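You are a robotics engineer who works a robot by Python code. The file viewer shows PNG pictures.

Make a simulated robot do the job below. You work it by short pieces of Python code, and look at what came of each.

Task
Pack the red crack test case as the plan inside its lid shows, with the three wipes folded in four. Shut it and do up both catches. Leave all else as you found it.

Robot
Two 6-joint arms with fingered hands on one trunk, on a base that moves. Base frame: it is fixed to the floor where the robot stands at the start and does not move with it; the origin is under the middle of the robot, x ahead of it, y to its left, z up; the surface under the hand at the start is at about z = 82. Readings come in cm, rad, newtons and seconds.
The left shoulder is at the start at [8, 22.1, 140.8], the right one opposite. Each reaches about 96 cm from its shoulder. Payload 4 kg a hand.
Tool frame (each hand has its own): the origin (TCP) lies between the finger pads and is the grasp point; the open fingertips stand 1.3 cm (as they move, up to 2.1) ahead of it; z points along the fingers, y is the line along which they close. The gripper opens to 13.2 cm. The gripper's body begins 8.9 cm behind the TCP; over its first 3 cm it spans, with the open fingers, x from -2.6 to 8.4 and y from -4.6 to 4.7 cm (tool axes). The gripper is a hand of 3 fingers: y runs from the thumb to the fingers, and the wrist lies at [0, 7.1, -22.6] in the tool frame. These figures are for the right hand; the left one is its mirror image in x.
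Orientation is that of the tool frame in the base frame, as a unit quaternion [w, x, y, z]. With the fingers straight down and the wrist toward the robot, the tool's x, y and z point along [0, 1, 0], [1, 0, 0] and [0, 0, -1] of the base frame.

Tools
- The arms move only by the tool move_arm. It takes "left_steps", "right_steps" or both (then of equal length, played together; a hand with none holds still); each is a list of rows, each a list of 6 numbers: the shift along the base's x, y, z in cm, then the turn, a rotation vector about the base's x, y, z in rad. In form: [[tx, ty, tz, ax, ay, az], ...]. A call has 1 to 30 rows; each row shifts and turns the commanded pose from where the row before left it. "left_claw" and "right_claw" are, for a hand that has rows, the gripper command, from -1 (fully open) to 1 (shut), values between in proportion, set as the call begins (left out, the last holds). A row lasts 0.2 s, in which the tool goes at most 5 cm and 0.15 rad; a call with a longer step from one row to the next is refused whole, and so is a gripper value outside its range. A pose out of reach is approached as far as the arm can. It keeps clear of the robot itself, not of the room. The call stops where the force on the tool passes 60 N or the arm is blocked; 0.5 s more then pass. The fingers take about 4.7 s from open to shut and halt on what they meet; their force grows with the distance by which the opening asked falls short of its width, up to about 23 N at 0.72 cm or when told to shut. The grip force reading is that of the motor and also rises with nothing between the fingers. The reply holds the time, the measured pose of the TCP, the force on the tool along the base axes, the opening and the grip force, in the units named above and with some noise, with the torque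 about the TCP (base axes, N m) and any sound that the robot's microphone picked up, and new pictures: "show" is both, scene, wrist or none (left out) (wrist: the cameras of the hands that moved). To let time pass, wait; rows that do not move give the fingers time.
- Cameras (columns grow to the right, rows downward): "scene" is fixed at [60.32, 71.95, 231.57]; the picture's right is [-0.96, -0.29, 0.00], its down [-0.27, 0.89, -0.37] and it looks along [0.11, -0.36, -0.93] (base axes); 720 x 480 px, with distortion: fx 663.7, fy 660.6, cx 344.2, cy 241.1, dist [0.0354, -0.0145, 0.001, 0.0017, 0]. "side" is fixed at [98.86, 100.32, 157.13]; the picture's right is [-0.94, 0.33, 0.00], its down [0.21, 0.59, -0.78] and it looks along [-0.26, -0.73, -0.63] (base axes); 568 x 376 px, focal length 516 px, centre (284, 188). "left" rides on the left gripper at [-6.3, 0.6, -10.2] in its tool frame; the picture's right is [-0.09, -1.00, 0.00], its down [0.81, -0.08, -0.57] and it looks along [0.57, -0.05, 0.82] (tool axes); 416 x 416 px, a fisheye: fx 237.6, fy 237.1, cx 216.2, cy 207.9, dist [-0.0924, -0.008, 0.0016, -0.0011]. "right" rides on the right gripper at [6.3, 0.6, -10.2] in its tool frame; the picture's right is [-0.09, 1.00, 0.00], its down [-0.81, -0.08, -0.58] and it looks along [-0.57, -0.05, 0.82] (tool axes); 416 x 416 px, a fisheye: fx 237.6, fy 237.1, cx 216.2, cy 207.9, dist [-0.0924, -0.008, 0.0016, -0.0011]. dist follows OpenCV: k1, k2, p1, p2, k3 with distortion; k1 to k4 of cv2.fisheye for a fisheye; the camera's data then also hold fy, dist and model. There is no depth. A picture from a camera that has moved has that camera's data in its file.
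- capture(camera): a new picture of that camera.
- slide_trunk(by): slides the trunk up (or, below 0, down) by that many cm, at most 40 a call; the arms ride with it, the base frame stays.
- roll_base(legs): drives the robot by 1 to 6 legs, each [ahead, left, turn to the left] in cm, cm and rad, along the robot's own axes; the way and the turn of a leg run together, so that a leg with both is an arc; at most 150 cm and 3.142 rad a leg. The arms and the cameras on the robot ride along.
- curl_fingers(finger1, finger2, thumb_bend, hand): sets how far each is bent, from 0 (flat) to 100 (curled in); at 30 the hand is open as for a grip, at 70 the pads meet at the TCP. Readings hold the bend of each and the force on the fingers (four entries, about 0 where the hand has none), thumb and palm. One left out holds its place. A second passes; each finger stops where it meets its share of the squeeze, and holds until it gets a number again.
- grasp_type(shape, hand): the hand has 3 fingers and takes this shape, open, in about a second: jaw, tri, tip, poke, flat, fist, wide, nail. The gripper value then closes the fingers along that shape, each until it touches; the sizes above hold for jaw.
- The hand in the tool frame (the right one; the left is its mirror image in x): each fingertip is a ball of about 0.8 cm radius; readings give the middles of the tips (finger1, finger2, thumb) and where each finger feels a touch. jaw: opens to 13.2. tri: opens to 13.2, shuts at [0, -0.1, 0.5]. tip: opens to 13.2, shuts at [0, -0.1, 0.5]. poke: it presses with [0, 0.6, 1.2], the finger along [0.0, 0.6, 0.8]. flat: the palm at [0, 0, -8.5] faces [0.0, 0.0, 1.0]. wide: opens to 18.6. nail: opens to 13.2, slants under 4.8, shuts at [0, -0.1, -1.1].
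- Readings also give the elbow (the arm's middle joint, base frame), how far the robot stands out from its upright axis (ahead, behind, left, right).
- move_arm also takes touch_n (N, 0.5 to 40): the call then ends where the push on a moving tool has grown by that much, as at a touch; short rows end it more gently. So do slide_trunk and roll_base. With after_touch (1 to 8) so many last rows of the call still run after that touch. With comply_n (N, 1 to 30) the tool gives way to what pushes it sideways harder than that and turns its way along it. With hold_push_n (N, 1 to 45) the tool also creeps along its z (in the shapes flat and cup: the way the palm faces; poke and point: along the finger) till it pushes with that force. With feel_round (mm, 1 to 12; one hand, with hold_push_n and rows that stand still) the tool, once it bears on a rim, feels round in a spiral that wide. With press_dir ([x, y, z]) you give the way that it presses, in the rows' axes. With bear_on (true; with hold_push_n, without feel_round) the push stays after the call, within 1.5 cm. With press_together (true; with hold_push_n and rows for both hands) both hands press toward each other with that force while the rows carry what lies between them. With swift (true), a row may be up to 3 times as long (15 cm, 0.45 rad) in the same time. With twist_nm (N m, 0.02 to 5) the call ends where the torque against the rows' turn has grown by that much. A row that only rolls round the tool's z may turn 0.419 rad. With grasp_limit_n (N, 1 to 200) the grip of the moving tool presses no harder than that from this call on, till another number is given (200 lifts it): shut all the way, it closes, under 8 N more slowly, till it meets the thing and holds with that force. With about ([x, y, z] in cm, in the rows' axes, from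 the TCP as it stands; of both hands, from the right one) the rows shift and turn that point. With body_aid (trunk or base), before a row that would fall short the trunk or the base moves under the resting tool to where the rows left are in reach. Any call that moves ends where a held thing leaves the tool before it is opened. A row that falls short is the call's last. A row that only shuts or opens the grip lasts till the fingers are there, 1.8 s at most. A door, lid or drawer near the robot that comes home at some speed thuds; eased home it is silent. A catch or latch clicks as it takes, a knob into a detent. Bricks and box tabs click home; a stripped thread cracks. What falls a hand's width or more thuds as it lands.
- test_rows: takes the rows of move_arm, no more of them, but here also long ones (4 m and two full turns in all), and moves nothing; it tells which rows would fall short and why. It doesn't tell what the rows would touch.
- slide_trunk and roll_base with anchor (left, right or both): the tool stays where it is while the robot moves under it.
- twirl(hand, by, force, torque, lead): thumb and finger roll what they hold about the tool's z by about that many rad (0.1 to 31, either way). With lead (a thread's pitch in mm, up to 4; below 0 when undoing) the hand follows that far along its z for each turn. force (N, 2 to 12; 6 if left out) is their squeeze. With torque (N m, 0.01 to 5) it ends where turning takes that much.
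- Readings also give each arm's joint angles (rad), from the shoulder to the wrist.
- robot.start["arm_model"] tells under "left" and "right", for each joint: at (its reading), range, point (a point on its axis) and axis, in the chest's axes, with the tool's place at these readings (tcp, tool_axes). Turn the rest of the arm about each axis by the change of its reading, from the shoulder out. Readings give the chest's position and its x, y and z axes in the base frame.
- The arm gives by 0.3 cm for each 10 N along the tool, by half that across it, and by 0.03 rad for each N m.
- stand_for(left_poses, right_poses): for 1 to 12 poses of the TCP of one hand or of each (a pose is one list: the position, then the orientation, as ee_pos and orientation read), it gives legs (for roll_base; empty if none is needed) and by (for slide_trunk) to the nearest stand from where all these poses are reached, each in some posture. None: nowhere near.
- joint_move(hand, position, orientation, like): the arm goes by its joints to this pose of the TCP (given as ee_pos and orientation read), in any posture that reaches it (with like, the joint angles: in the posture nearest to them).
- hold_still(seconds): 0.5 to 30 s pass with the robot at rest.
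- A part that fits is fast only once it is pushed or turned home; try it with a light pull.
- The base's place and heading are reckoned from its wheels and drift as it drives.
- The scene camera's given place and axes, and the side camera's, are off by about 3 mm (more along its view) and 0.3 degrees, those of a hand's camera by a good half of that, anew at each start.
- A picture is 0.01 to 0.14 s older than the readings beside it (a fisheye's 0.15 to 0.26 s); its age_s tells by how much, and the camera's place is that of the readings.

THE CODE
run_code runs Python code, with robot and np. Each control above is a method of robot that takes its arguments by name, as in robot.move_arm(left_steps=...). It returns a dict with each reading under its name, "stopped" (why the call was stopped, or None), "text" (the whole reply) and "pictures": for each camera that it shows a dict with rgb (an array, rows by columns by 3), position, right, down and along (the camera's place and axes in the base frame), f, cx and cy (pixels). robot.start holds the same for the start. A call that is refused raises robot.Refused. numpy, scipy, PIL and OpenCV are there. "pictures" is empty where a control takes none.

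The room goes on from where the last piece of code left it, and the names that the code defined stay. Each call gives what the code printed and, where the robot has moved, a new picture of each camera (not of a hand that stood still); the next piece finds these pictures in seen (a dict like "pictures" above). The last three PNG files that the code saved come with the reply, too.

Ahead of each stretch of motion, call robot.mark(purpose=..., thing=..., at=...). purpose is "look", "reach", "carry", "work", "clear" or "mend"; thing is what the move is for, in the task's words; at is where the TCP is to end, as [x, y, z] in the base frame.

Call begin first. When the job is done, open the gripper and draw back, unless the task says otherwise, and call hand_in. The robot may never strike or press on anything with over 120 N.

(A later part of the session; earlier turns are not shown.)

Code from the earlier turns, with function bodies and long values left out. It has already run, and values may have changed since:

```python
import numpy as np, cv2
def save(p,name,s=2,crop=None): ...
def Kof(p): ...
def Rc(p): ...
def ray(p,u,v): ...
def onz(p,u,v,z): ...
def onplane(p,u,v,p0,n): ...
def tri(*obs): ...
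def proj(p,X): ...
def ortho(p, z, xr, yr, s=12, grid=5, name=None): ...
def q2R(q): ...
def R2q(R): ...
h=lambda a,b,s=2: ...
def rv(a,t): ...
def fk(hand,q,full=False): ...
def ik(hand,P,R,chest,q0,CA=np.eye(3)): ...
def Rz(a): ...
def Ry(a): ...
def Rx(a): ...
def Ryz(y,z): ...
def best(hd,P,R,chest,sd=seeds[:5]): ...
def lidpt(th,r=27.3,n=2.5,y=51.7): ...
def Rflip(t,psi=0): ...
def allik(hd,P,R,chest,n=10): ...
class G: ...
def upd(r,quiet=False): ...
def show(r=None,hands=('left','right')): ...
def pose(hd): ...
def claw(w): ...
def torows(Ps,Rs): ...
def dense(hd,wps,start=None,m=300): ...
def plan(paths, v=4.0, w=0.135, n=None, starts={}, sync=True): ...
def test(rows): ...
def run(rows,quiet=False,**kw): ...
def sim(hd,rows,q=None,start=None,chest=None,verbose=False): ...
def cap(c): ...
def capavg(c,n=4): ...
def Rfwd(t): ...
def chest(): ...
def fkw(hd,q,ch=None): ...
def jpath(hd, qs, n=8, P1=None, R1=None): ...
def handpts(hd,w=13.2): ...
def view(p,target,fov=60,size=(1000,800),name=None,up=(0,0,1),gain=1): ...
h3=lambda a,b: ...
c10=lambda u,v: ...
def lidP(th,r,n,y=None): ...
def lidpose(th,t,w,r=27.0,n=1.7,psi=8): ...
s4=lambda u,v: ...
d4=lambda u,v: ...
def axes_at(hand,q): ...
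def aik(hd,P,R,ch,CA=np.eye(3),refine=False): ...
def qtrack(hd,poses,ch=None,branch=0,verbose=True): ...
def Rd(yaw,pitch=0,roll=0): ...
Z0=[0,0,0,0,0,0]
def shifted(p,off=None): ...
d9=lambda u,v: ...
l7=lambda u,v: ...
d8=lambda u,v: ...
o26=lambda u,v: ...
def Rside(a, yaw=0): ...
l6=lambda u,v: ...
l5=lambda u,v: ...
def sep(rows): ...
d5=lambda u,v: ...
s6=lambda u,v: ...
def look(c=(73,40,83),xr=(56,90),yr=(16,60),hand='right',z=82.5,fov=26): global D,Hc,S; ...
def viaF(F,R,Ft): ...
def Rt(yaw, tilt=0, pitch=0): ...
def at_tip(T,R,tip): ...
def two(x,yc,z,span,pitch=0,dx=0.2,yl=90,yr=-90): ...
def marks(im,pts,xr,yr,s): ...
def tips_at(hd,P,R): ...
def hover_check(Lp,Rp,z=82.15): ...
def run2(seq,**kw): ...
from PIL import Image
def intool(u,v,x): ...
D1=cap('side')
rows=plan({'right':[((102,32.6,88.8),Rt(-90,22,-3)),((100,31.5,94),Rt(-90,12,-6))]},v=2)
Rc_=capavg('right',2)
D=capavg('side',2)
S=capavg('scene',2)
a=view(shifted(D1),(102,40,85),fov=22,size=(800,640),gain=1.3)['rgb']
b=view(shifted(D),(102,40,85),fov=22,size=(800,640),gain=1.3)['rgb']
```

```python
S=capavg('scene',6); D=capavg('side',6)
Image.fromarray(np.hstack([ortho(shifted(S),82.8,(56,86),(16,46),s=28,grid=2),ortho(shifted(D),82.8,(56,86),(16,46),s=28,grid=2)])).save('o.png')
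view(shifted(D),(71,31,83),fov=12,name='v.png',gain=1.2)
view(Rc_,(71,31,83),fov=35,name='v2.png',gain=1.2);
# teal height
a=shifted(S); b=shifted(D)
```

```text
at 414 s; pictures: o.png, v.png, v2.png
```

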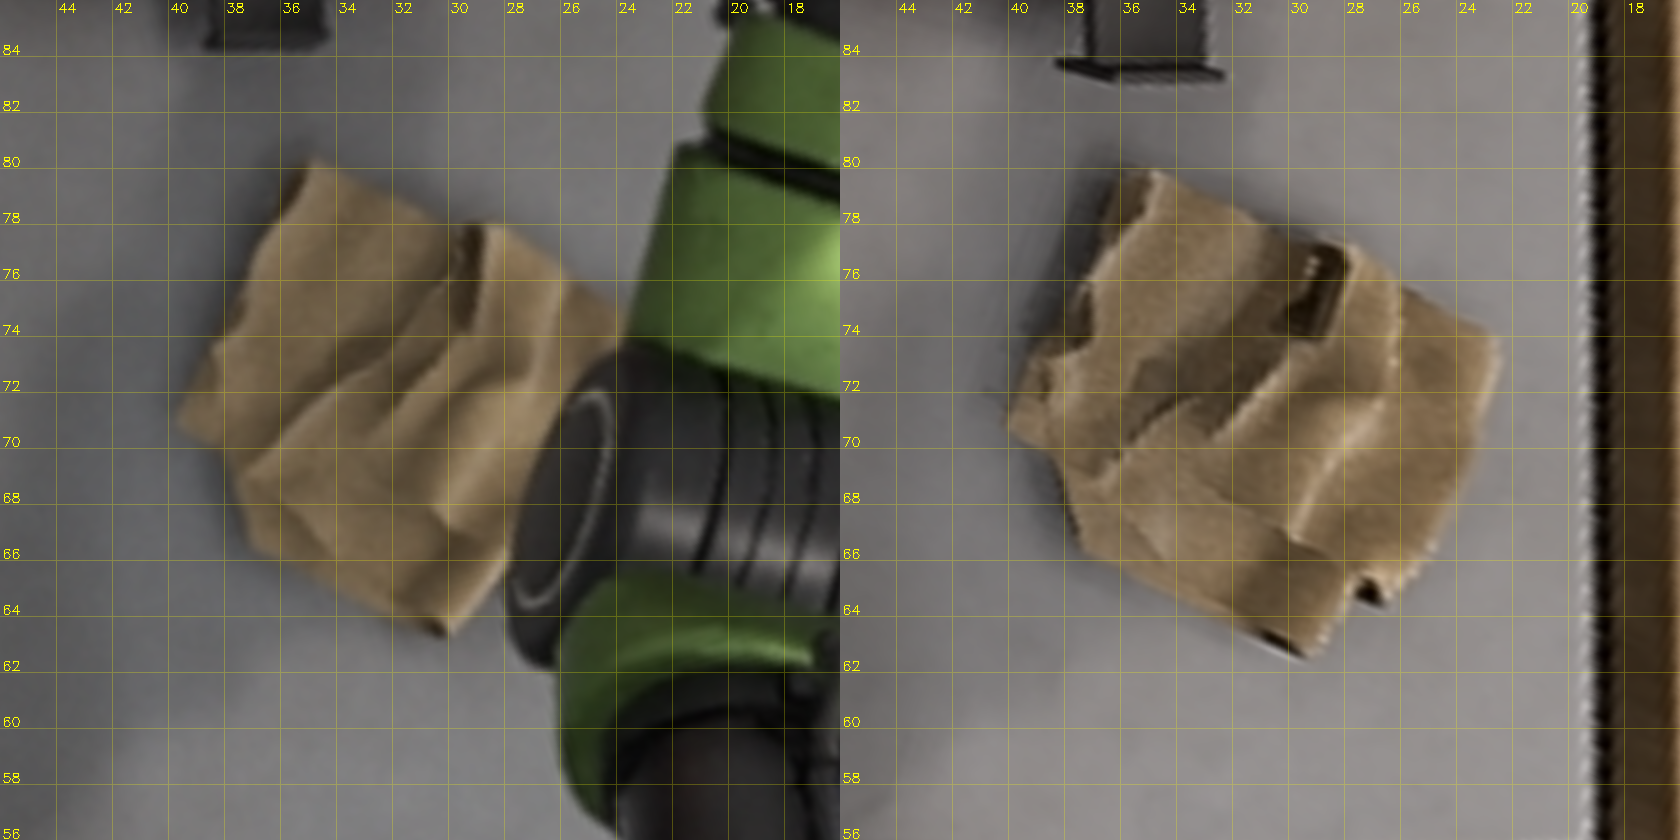

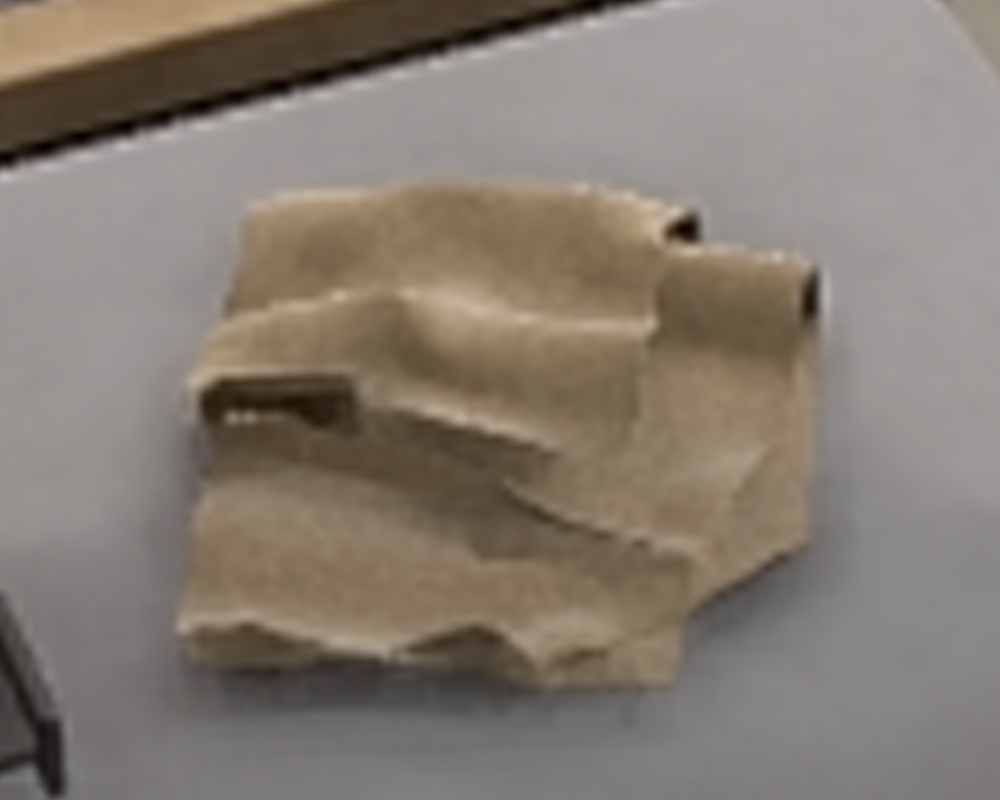

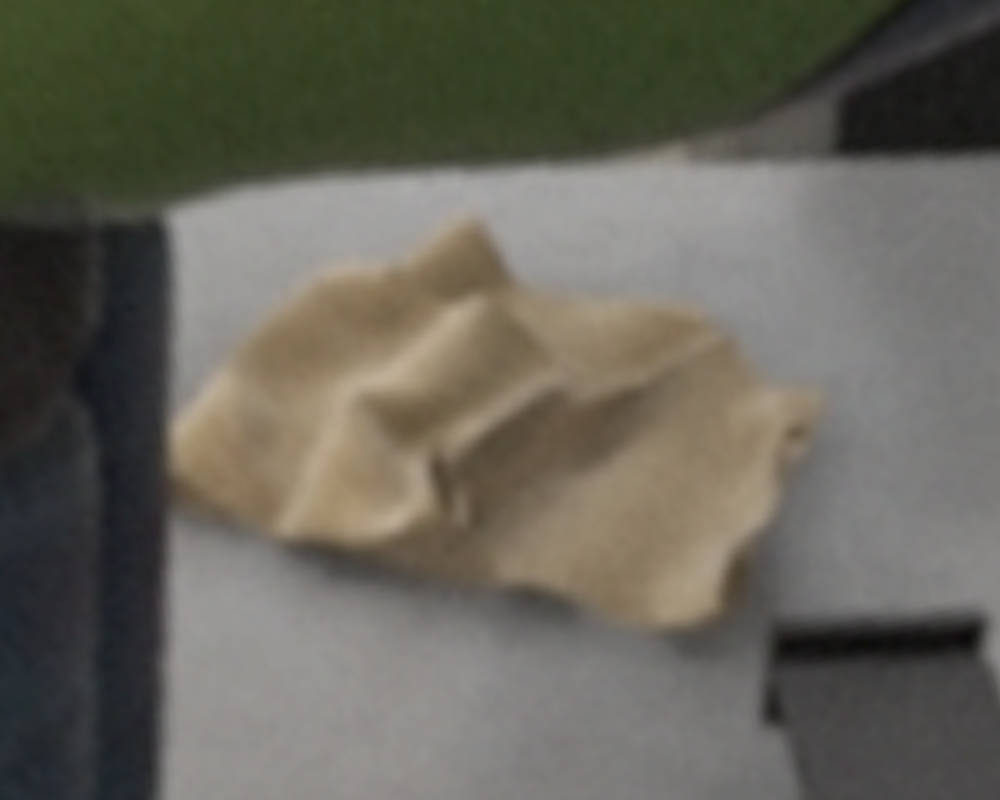

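```python
Rp=Rd(-116,0)
qtrack('right',[((88,33,92),Rd(-105,-5)),((75.5,34.4,87),Rp),((75.5,34.4,83.5),Rp),((75,38,99),Rt(-112,-10,-8))],branch=1)
qtrack('right',[((74,42,107),Rt(-100,-10,-12)),((73,48,106),Rt(-95,-15,-10)),((72,60,98),Rt(-90,-18,-6)),((72,72,88),Rt(-90,-12,-3)),((72,76,83.6),Rt(-90,0,0))],branch=1,ch=(32.11,58.31,142.7))
robot.mark(purpose='mend',thing='tan wipe',at=[75.5,34.4,83.6])
rows=plan({'right':[((86,33,93),Rd(-106,-5)),((77,34.2,90),Rd(-114,-1)),((75.5,34.4,87.2),Rp)]})
test(rows); run(rows,right_claw=claw(2.0))
Rc_=capavg('right',3)
im=ortho(Rc_,82.5,(58,86),(18,46),s=30,grid=2)
def mark_tips(im,hd,xr,yr,s):
    P,R=pose(hd)
    for t in G.last[hd+'_fingertips']:
        X=P+R@np.array(t); cv2.circle(im,(int((yr[1]-X[1])*s),int((xr[1]-X[0])*s)),int(.8*s),(255,0,0),1)
    return im
Image.fromarray(mark_tips(im,'right',(58,86),(18,46),30)).save('o.png'); save(Rc_,'p1.png')
```

```text
[88 33 92] [ 0.22  0.29  0.    1.82 -2.38  1.88 -1.23] marg 0.12 (j5)
    [75.5 34.4 87. ] [ 0.24 -0.06  0.    2.11 -2.44  1.81 -1.1 ] marg 0.20 (j5)
    [75.5 34.4 83.5] [ 0.24 -0.09  0.    2.03 -2.45  1.73 -1.17] marg 0.28 (j5)
    [75 38 99] [ 0.03  0.08  0.    2.39 -2.58  2.06 -0.88] marg -0.05 (j5)
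    [ 74  42 107] [-0.1   0.03  0.    2.44 -2.59  2.05 -0.99] marg -0.04 (j5)
    [ 73  48 106] [-0.36  0.07  0.    2.37 -2.76  2.06 -0.92] marg -0.05 (j5)
    [72 60 98] [-0.68  0.11  0.    2.04 -2.9   1.82 -0.82] marg -0.04 (j4)
    [72 72 88] [-0.82  0.22  0.    1.6  -2.85  1.42 -0.75] marg 0.02 (j4)
    [72.  76.  83.6] [-0.79  0.21  0.    1.44 -2.63  1.17 -0.87] marg 0.23 (j4)
TEST 8 rows: every row is in reach
right fingertips at the last pose, as now bent (base frame): [[75.7, 32.0, 86.7], [73.6, 33.1, 86.6], [76.4, 36.3, 86.8]]
t 415.9 stopped None base [32.41, 57.88, -0.003] chest [32.06, 58.27, 134.72]
  left [69.94, 89.91, 90.0] y [-0.38  0.92 -0.04] z [ 0.3   0.08 -0.95] F [1.2, -0.2, -4.2] w 4.05 gf 0.0 ff [0.1, 0.0, 0.0, 0.1, 0.0, 0.0] q [ 0.61 -0.28  0.    2.37  0.83 -1.84  1.58]
  right [75.51, 34.44, 87.24] y [-0.43 -0.9   0.  ] z [ 0. -0. -1.] F [2.2, 1.5, -0.8] w 1.97 gf 0.1 ff [0.1, 0.1, 0.0, 0.1, 0.0, 0.0] q [ 0.24 -0.06  0.    2.12 -2.44  1.82 -1.1 ]
at 416 s; pictures: scene, right, side, o.png, p1.png
```

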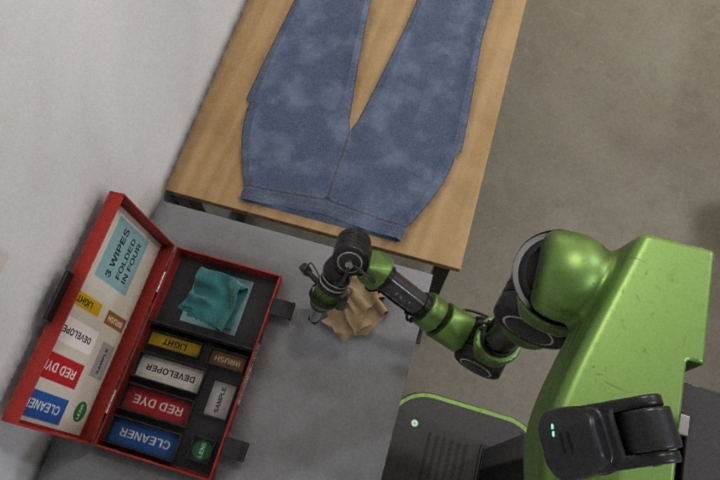

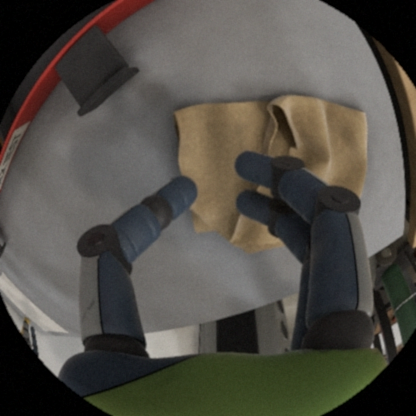

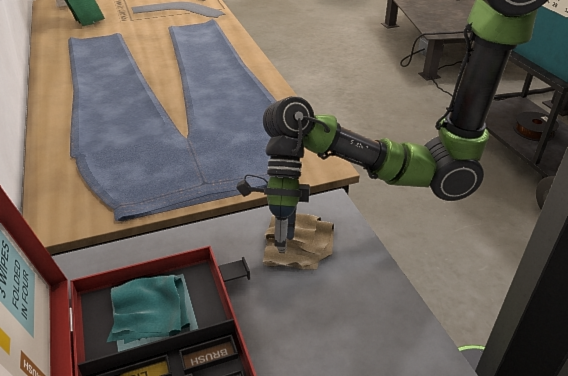

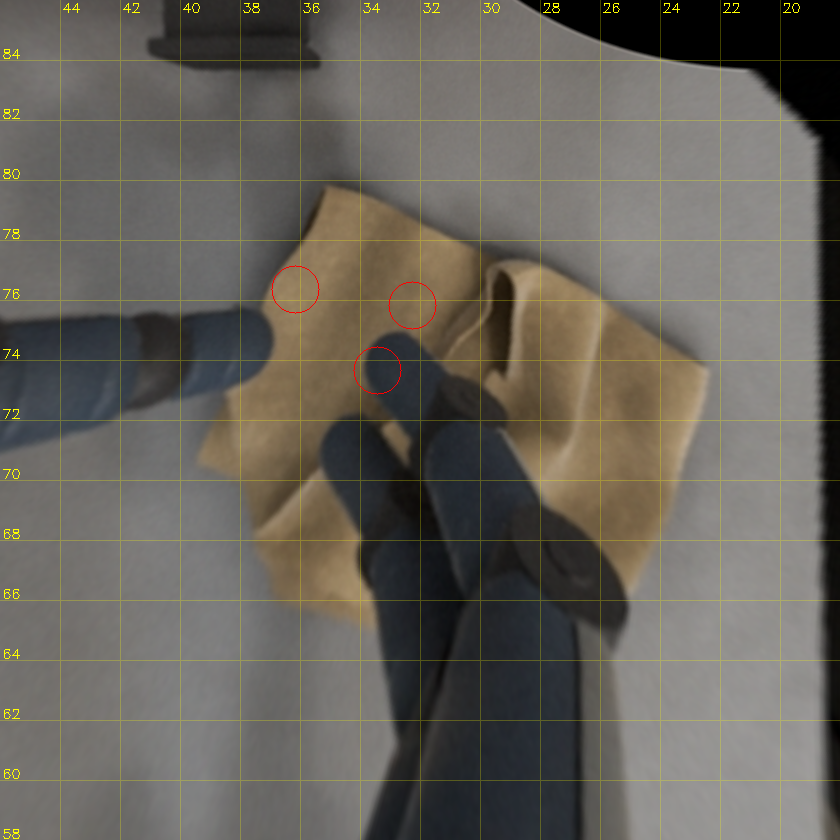

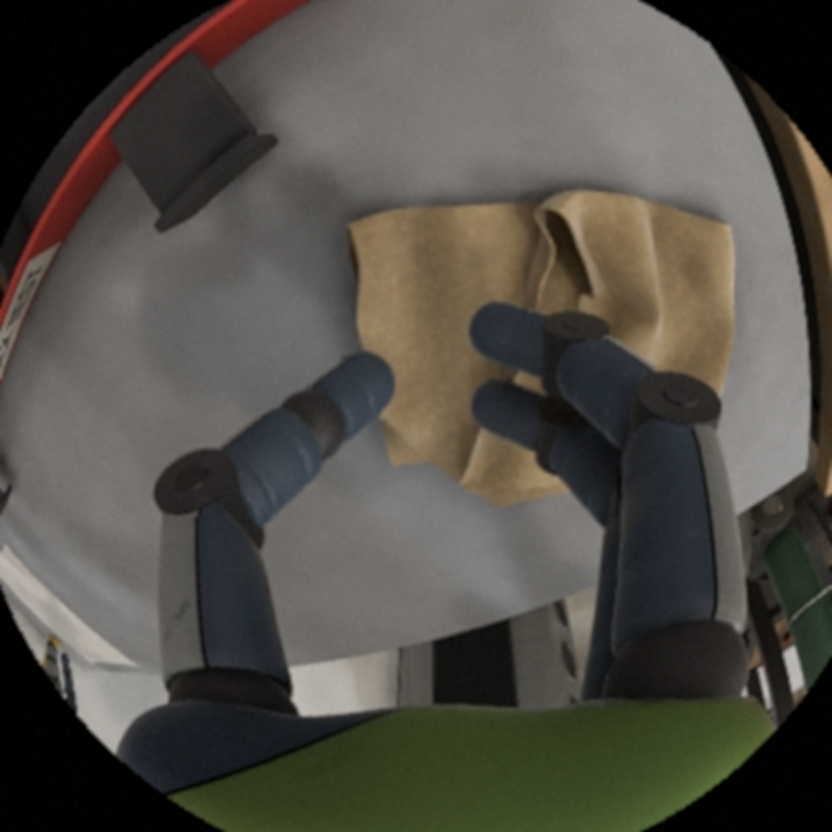

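```python
robot.move_arm(right_steps=[[0,0,-1.2,0,0,0],[0,0,-1.3,0,0,0],[0,0,-0.7,0,0,0]])
r=upd(robot.move_arm(right_steps=[Z0]*4,hold_push_n=5),True); print(r['right_ee_pos'],r['right_contact_force'])
r=upd(robot.move_arm(right_steps=[[-0.1,-0.2,0,0,0,0]]*4,hold_push_n=5,right_claw=1),True); print(r['right_ee_pos'],r['right_contact_force'],r['right_gripper_width'],r['right_gripper_force'],r['right_fingertips'])
save(cap('right'),'p1.png')
qtrack('right',[((75,34,90),Rt(-116,-3,-3)),((75,36,97),Rt(-116,-6,-14))],branch=1)
qtrack('right',[((74,42,107),Rt(-105,-6,-18)),((73,48,107),Rt(-98,-8,-16)),((72,58,100),Rt(-90,-12,-8)),((72,69,90),Rt(-90,-12,-3)),((72,76,83.6),Rt(-90,0,0))],branch=1,ch=(32.11,58.31,142.7));
```

```text
[75.54, 34.44, 83.48] [1.7, 2.1, 5.0]
[75.15, 33.66, 83.54] [3.1, 2.2, 5.9] 0.0 20.3 [[1.25, 0.47, 0.55], [-1.18, 0.52, 0.55], [0.06, -0.85, 0.35]]
    [75 34 90] [ 0.23 -0.05  0.    2.2  -2.47  1.86 -1.07] marg 0.15 (j5)
    [75 36 97] [ 0.15 -0.06  0.    2.42 -2.51  1.86 -0.99] marg 0.14 (j3)
    [ 74  42 107] [-0.05 -0.07  0.    2.51 -2.57  1.87 -1.02] marg 0.06 (j3)
    [ 73  48 107] [-0.3  -0.02  0.    2.47 -2.69  1.91 -0.94] marg 0.09 (j3)
    [ 72  58 100] [-0.59  0.05  0.    2.17 -2.8   1.82 -0.86] marg 0.06 (j4)
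    [72 69 90] [-0.78  0.17  0.    1.72 -2.83  1.5  -0.77] marg 0.03 (j4)
    [72.  76.  83.6] [-0.79  0.21  0.    1.44 -2.63  1.17 -0.86] marg 0.24 (j4)
at 420 s; pictures: scene, right, side, p1.png
```

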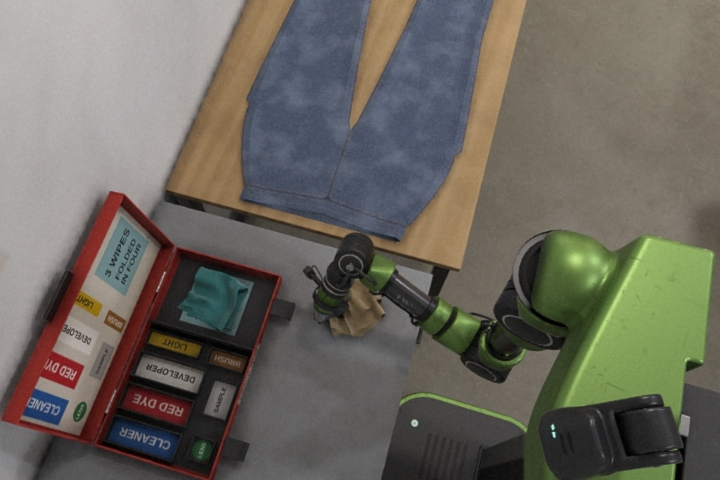

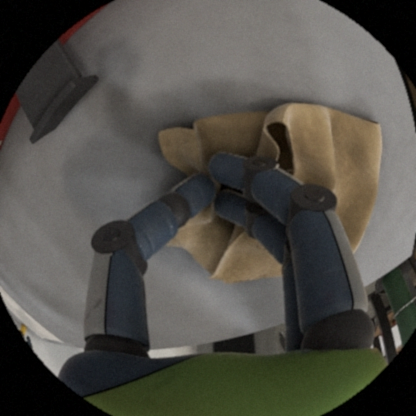

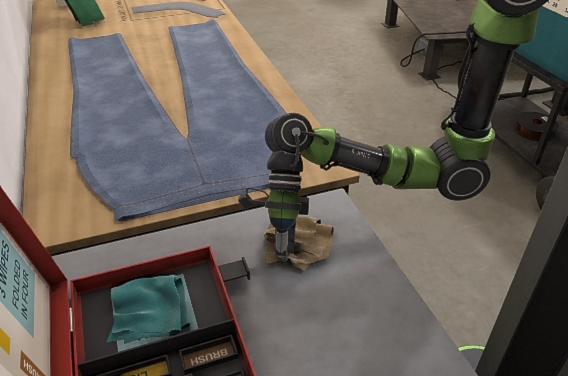

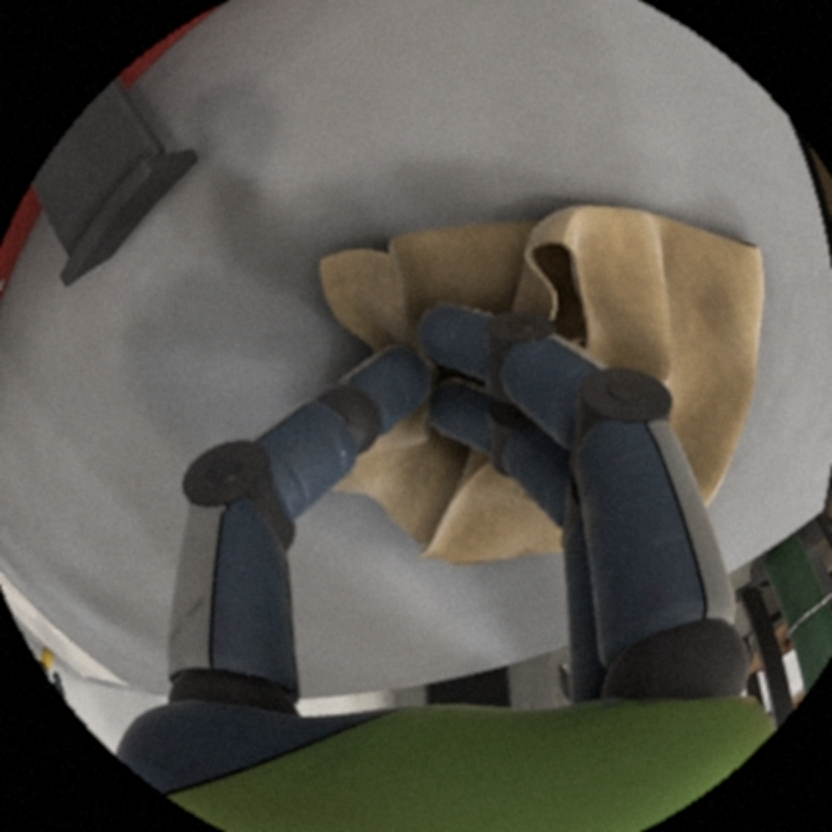

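```python
robot.mark(purpose='mend',thing='tan wipe',at=[74,42,107])
rows=plan({'right':[((75,34,90),Rt(-116,-3,-3)),((75,36,96.5),Rt(-114,-6,-14))]},v=2.2)
run(rows,True); save(cap('right'),'p1.png')
r=upd(robot.slide_trunk(by=8),True)
rows=plan({'right':[((74.5,42,107.5),Rt(-105,-6,-17))]},v=2.5)
run(rows)
Rc_=capavg('right',2); D=capavg('side',3); S=capavg('scene',3); Lc=capavg('left',2)
a=view(shifted(D),(74,41,96),fov=24,size=(800,900),gain=1.2)['rgb']; b=view(Lc,(74,41,96),fov=45,size=(800,900),gain=1.2)['rgb']
Image.fromarray(np.hstack([a,b])).save('v.png'); save(Rc_,'p2.png')
```

```text
t 425.8 stopped None base [32.41, 57.88, -0.003] chest [32.07, 58.31, 142.71]
  left [69.97, 89.92, 97.99] y [-0.38  0.92 -0.04] z [ 0.3   0.08 -0.95] F [0.9, -0.1, -4.4] w 4.05 gf 0.0 ff [0.0, 0.0, 0.0, 0.1, 0.1, 0.1] q [ 0.61 -0.28  0.    2.37  0.83 -1.84  1.58]
  right [74.56, 41.98, 107.62] y [-0.28 -0.96  0.03] z [ 0.26 -0.11 -0.96] F [1.9, 0.7, -1.1] w 0.0 gf 23.2 ff [0.1, 0.0, 0.0, 0.0, 0.0, 0.0] q [-0.05 -0.04  0.    2.51 -2.56  1.91 -0.99]
at 428 s; pictures: scene, right, left, side, p1.png, v.png, p2.png
```

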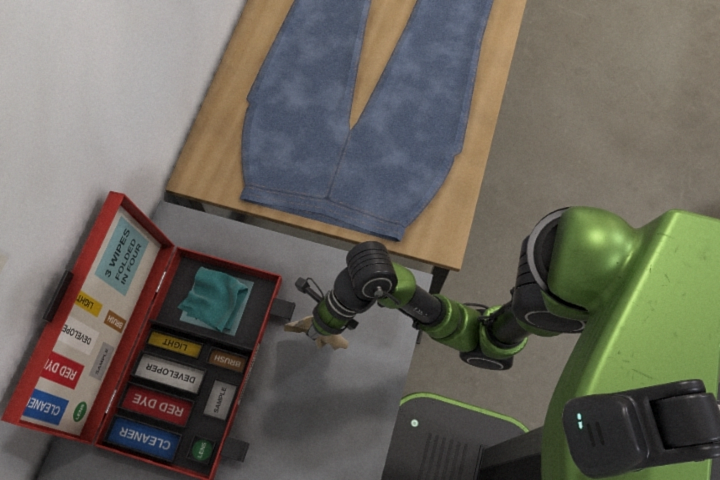

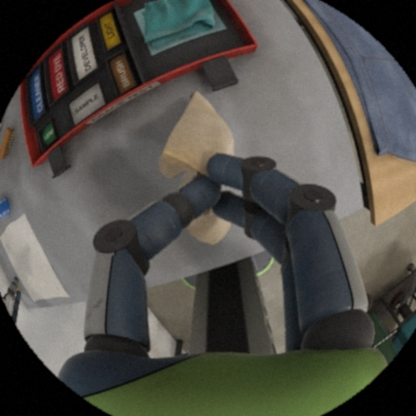

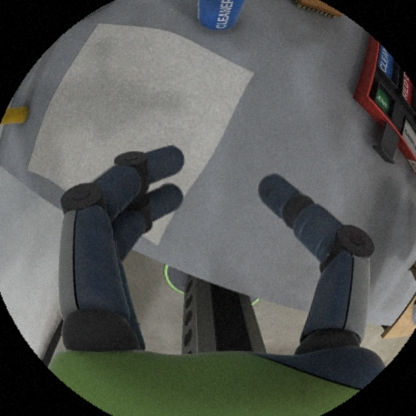

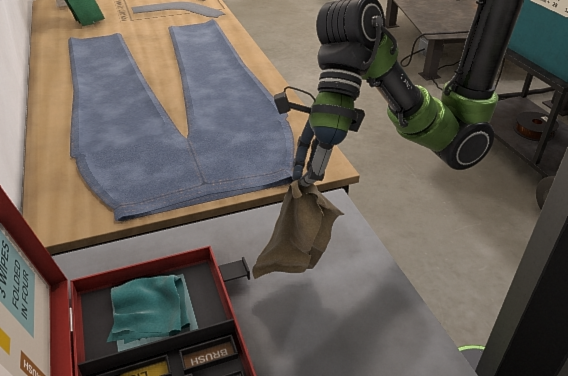

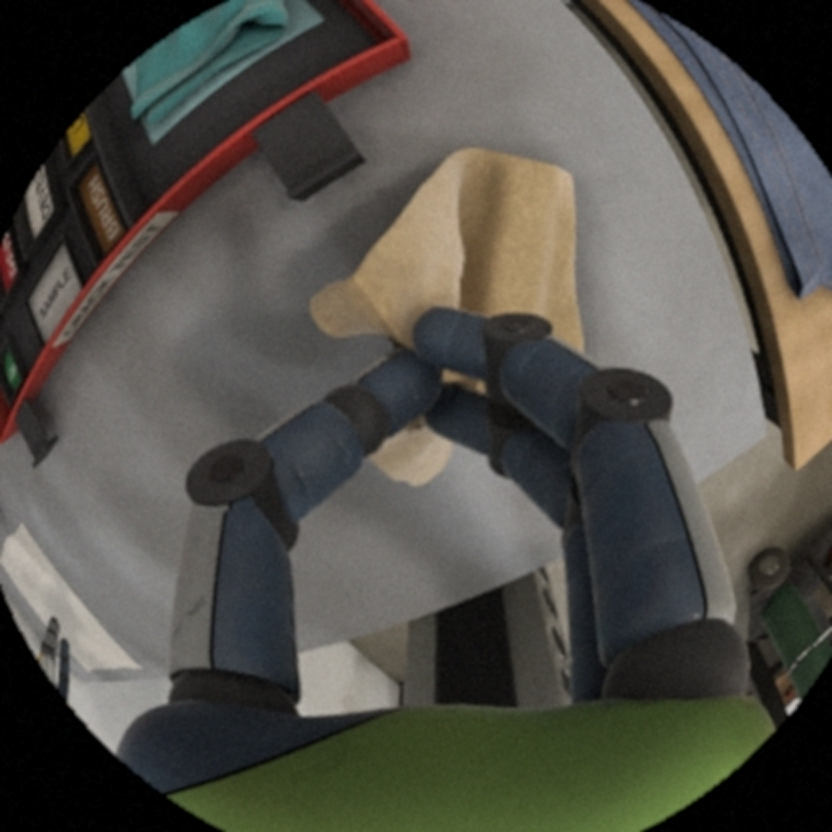

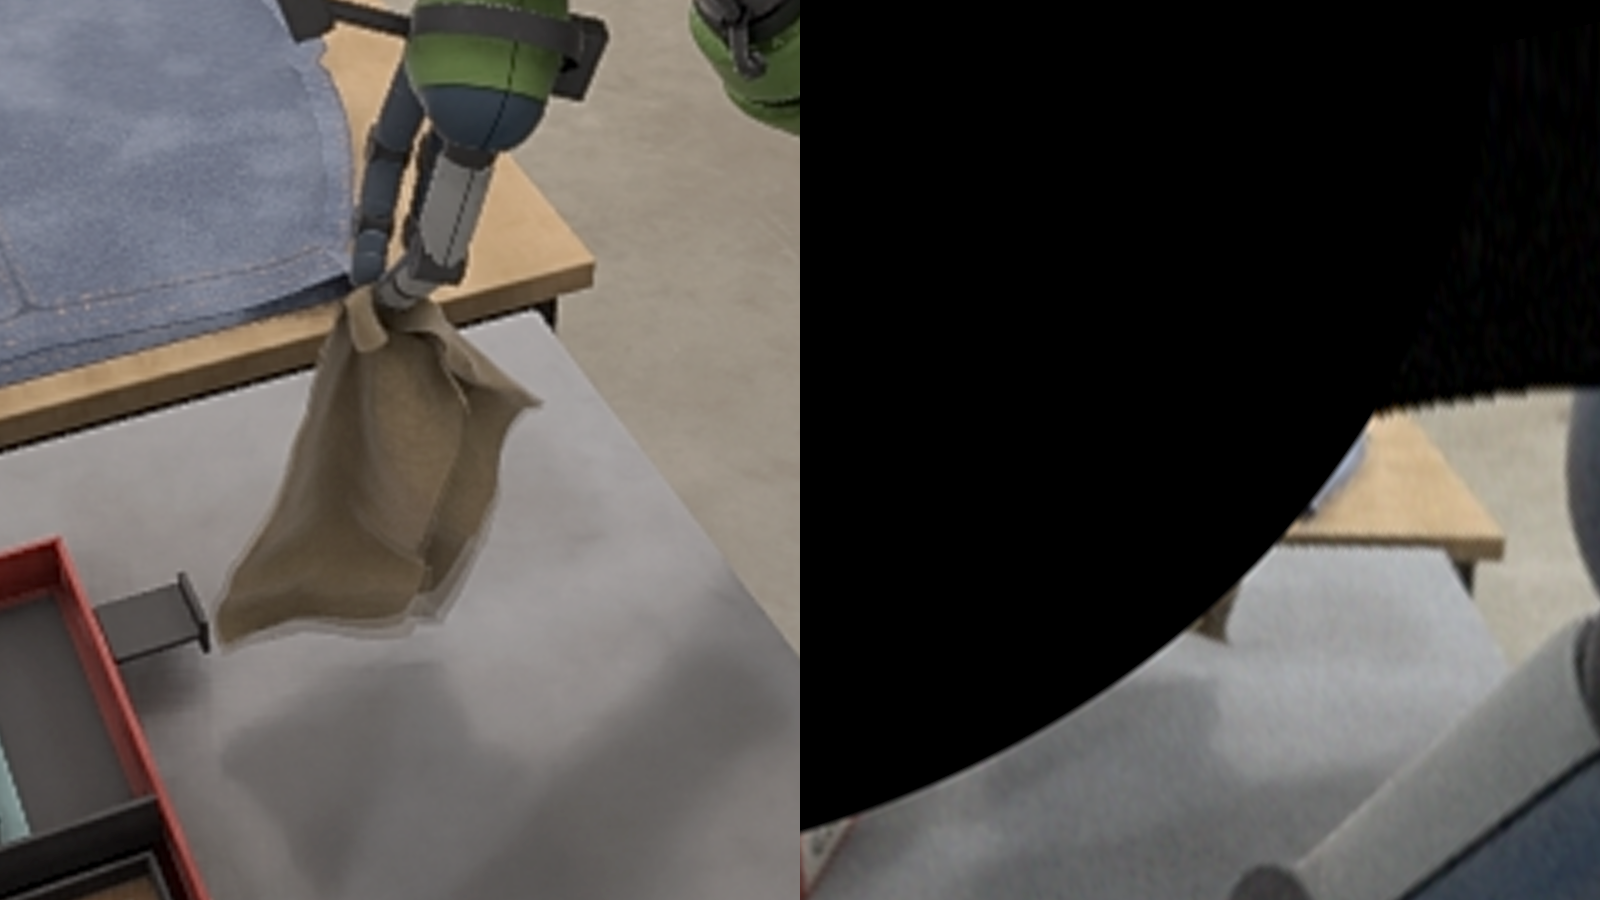

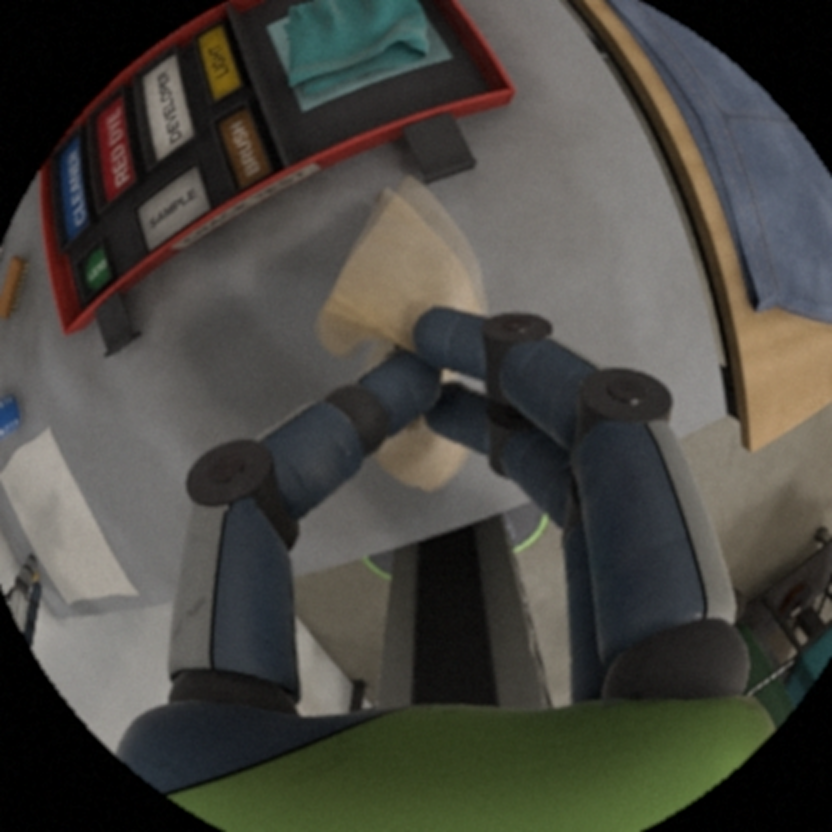

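```python
robot.mark(purpose='mend',thing='tan wipe',at=[74,77,83.8])
W=[((74,49,104.5),Rt(-96,-9,-12)),((74,59,97.5),Rt(-90,-12,-6)),((74,69,90),Rt(-90,-12,-2)),((74,75,85.3),Rt(-90,-6,0)),((74,77,83.9),Rt(-90,0,0))]
qtrack('right',W,branch=1)
rows=plan({'right':W},v=2.0)
test(rows); print(sep({'left':[Z0]*len(rows['right']),'right':rows['right']}).min())
run(rows)
Rc_=capavg('right',2); D=capavg('side',3); S=capavg('scene',3); Lc=capavg('left',2)
Image.fromarray(np.hstack([ortho(Rc_,82.3,(56,90),(46,88),s=20,grid=2),ortho(Lc,82.3,(56,90),(46,88),s=20,grid=2)])).save('o.png'); save(Rc_,'p2.png')
```

```text
[ 74.   49.  104.5] [-0.31  0.01  0.    2.36 -2.68  1.91 -0.95] marg 0.10 (j5)
    [74.  59.  97.5] [-0.57  0.09  0.    2.04 -2.78  1.76 -0.89] marg 0.08 (j4)
    [74 69 90] [-0.74  0.21  0.    1.66 -2.81  1.51 -0.8 ] marg 0.06 (j4)
    [74.  75.  85.3] [-0.78  0.28  0.    1.41 -2.71  1.28 -0.83] marg 0.15 (j4)
    [74.  77.  83.9] [-0.78  0.28  0.    1.37 -2.62  1.17 -0.89] marg 0.25 (j4)
TEST 24 rows: every row is in reach
right fingertips at the last pose, as now bent (base frame): [[75.2, 76.6, 83.4], [72.8, 76.6, 83.4], [74.0, 77.7, 83.6]]
19.537026385814187
t 433.5 stopped None base [32.41, 57.88, -0.003] chest [32.09, 58.4, 142.71]
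  left [69.93, 89.98, 97.99] y [-0.38  0.92 -0.04] z [ 0.3   0.08 -0.95] F [1.2, -0.3, -3.8] w 4.05 gf 0.1 ff [0.1, 0.0, 0.1, 0.0, 0.0, 0.0] q [ 0.61 -0.28  0.    2.37  0.83 -1.84  1.58]
  right [73.93, 77.09, 83.9] y [-0.   -1.   -0.01] z [ 0.    0.01 -1.  ] F [2.3, 1.8, -0.3] w 0.0 gf 22.6 ff [0.0, 0.1, 0.0, 0.0, 0.1, 0.0] q [-0.78  0.26  0.    1.39 -2.62  1.16 -0.88]
at 434 s; pictures: scene, right, side, o.png, p2.png
```

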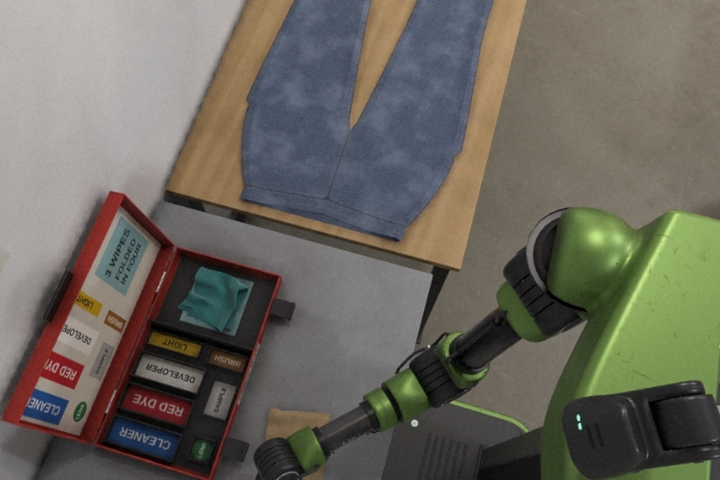

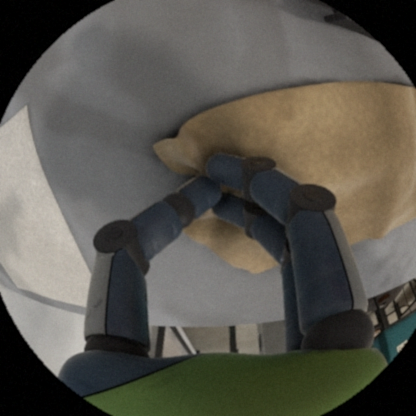

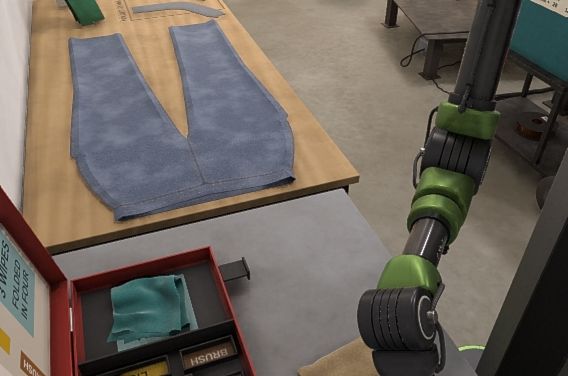

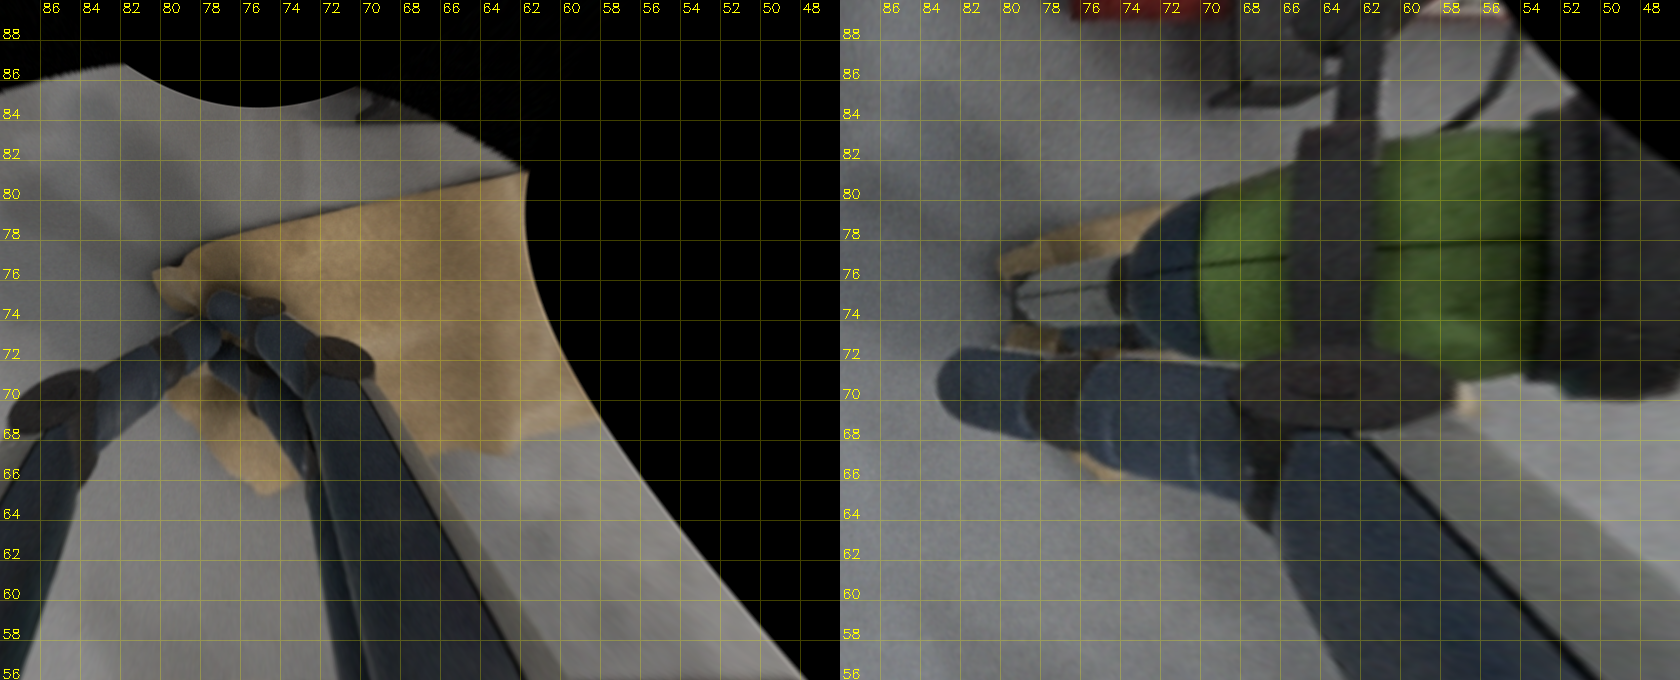

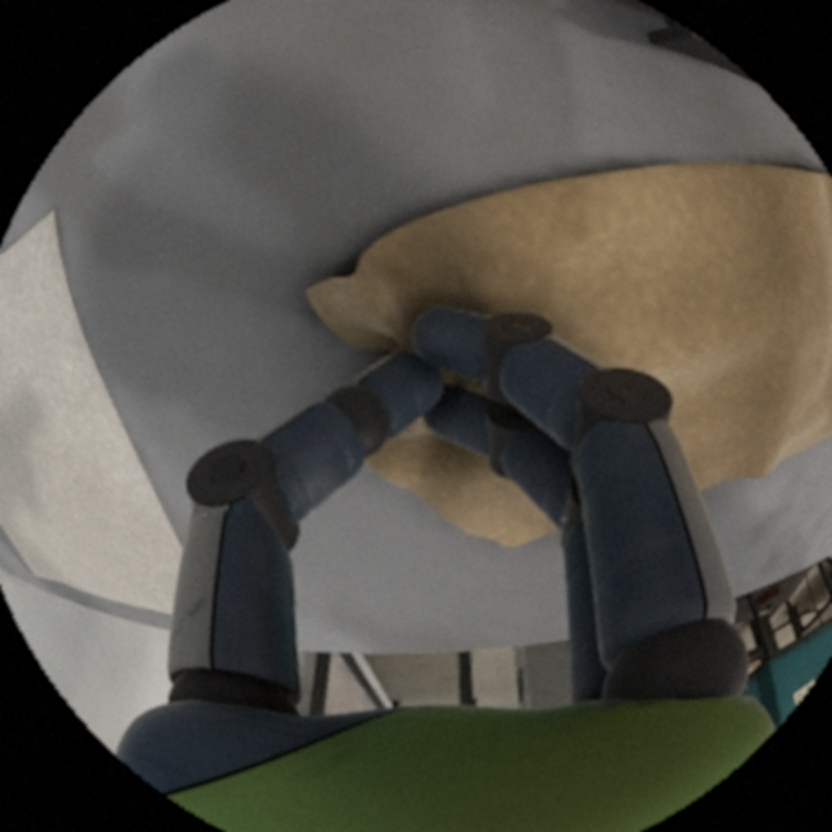

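```python
r=upd(robot.move_arm(right_steps=[[-0.05,0.32,0,0,0,0]]*5,right_claw=claw(3.4)),True)
rows=plan({'right':[((73.6,78.5,87),Rd(-88,0)),((74.5,69,91),Rd(-82,-2))]},v=3)
run(rows)
Rc_=capavg('right',3); D=capavg('side',3); S=capavg('scene',3); Lc=capavg('left',3)
Image.fromarray(np.hstack([ortho(Rc_,82.3,(56,90),(46,88),s=20,grid=2),ortho(Lc,82.3,(56,90),(46,88),s=20,grid=2)])).save('o.png'); save(Rc_,'p2.png')
ortho(shifted(S),82.3,(56,90),(46,88),s=20,grid=2,name='o2.png');
```

```text
t 437.6 stopped None base [32.41, 57.88, -0.003] chest [32.09, 58.36, 142.71]
  left [69.94, 89.96, 98.0] y [-0.38  0.92 -0.04] z [ 0.3   0.08 -0.95] F [1.0, -0.6, -4.1] w 4.05 gf 0.1 ff [0.0, 0.1, 0.0, 0.1, 0.0, 0.0] q [ 0.61 -0.28  0.    2.37  0.83 -1.84  1.58]
  right [74.48, 69.04, 90.97] y [ 0.14 -0.99  0.  ] z [ 0.03  0.   -1.  ] F [2.6, 2.7, -0.9] w 3.42 gf 0.1 ff [0.0, 0.0, 0.0, 0.0, 0.1, 0.0] q [-0.64  0.16  0.    1.74 -2.56  1.5  -1.  ]
at 438 s; pictures: scene, right, side, o.png, p2.png, o2.png
```

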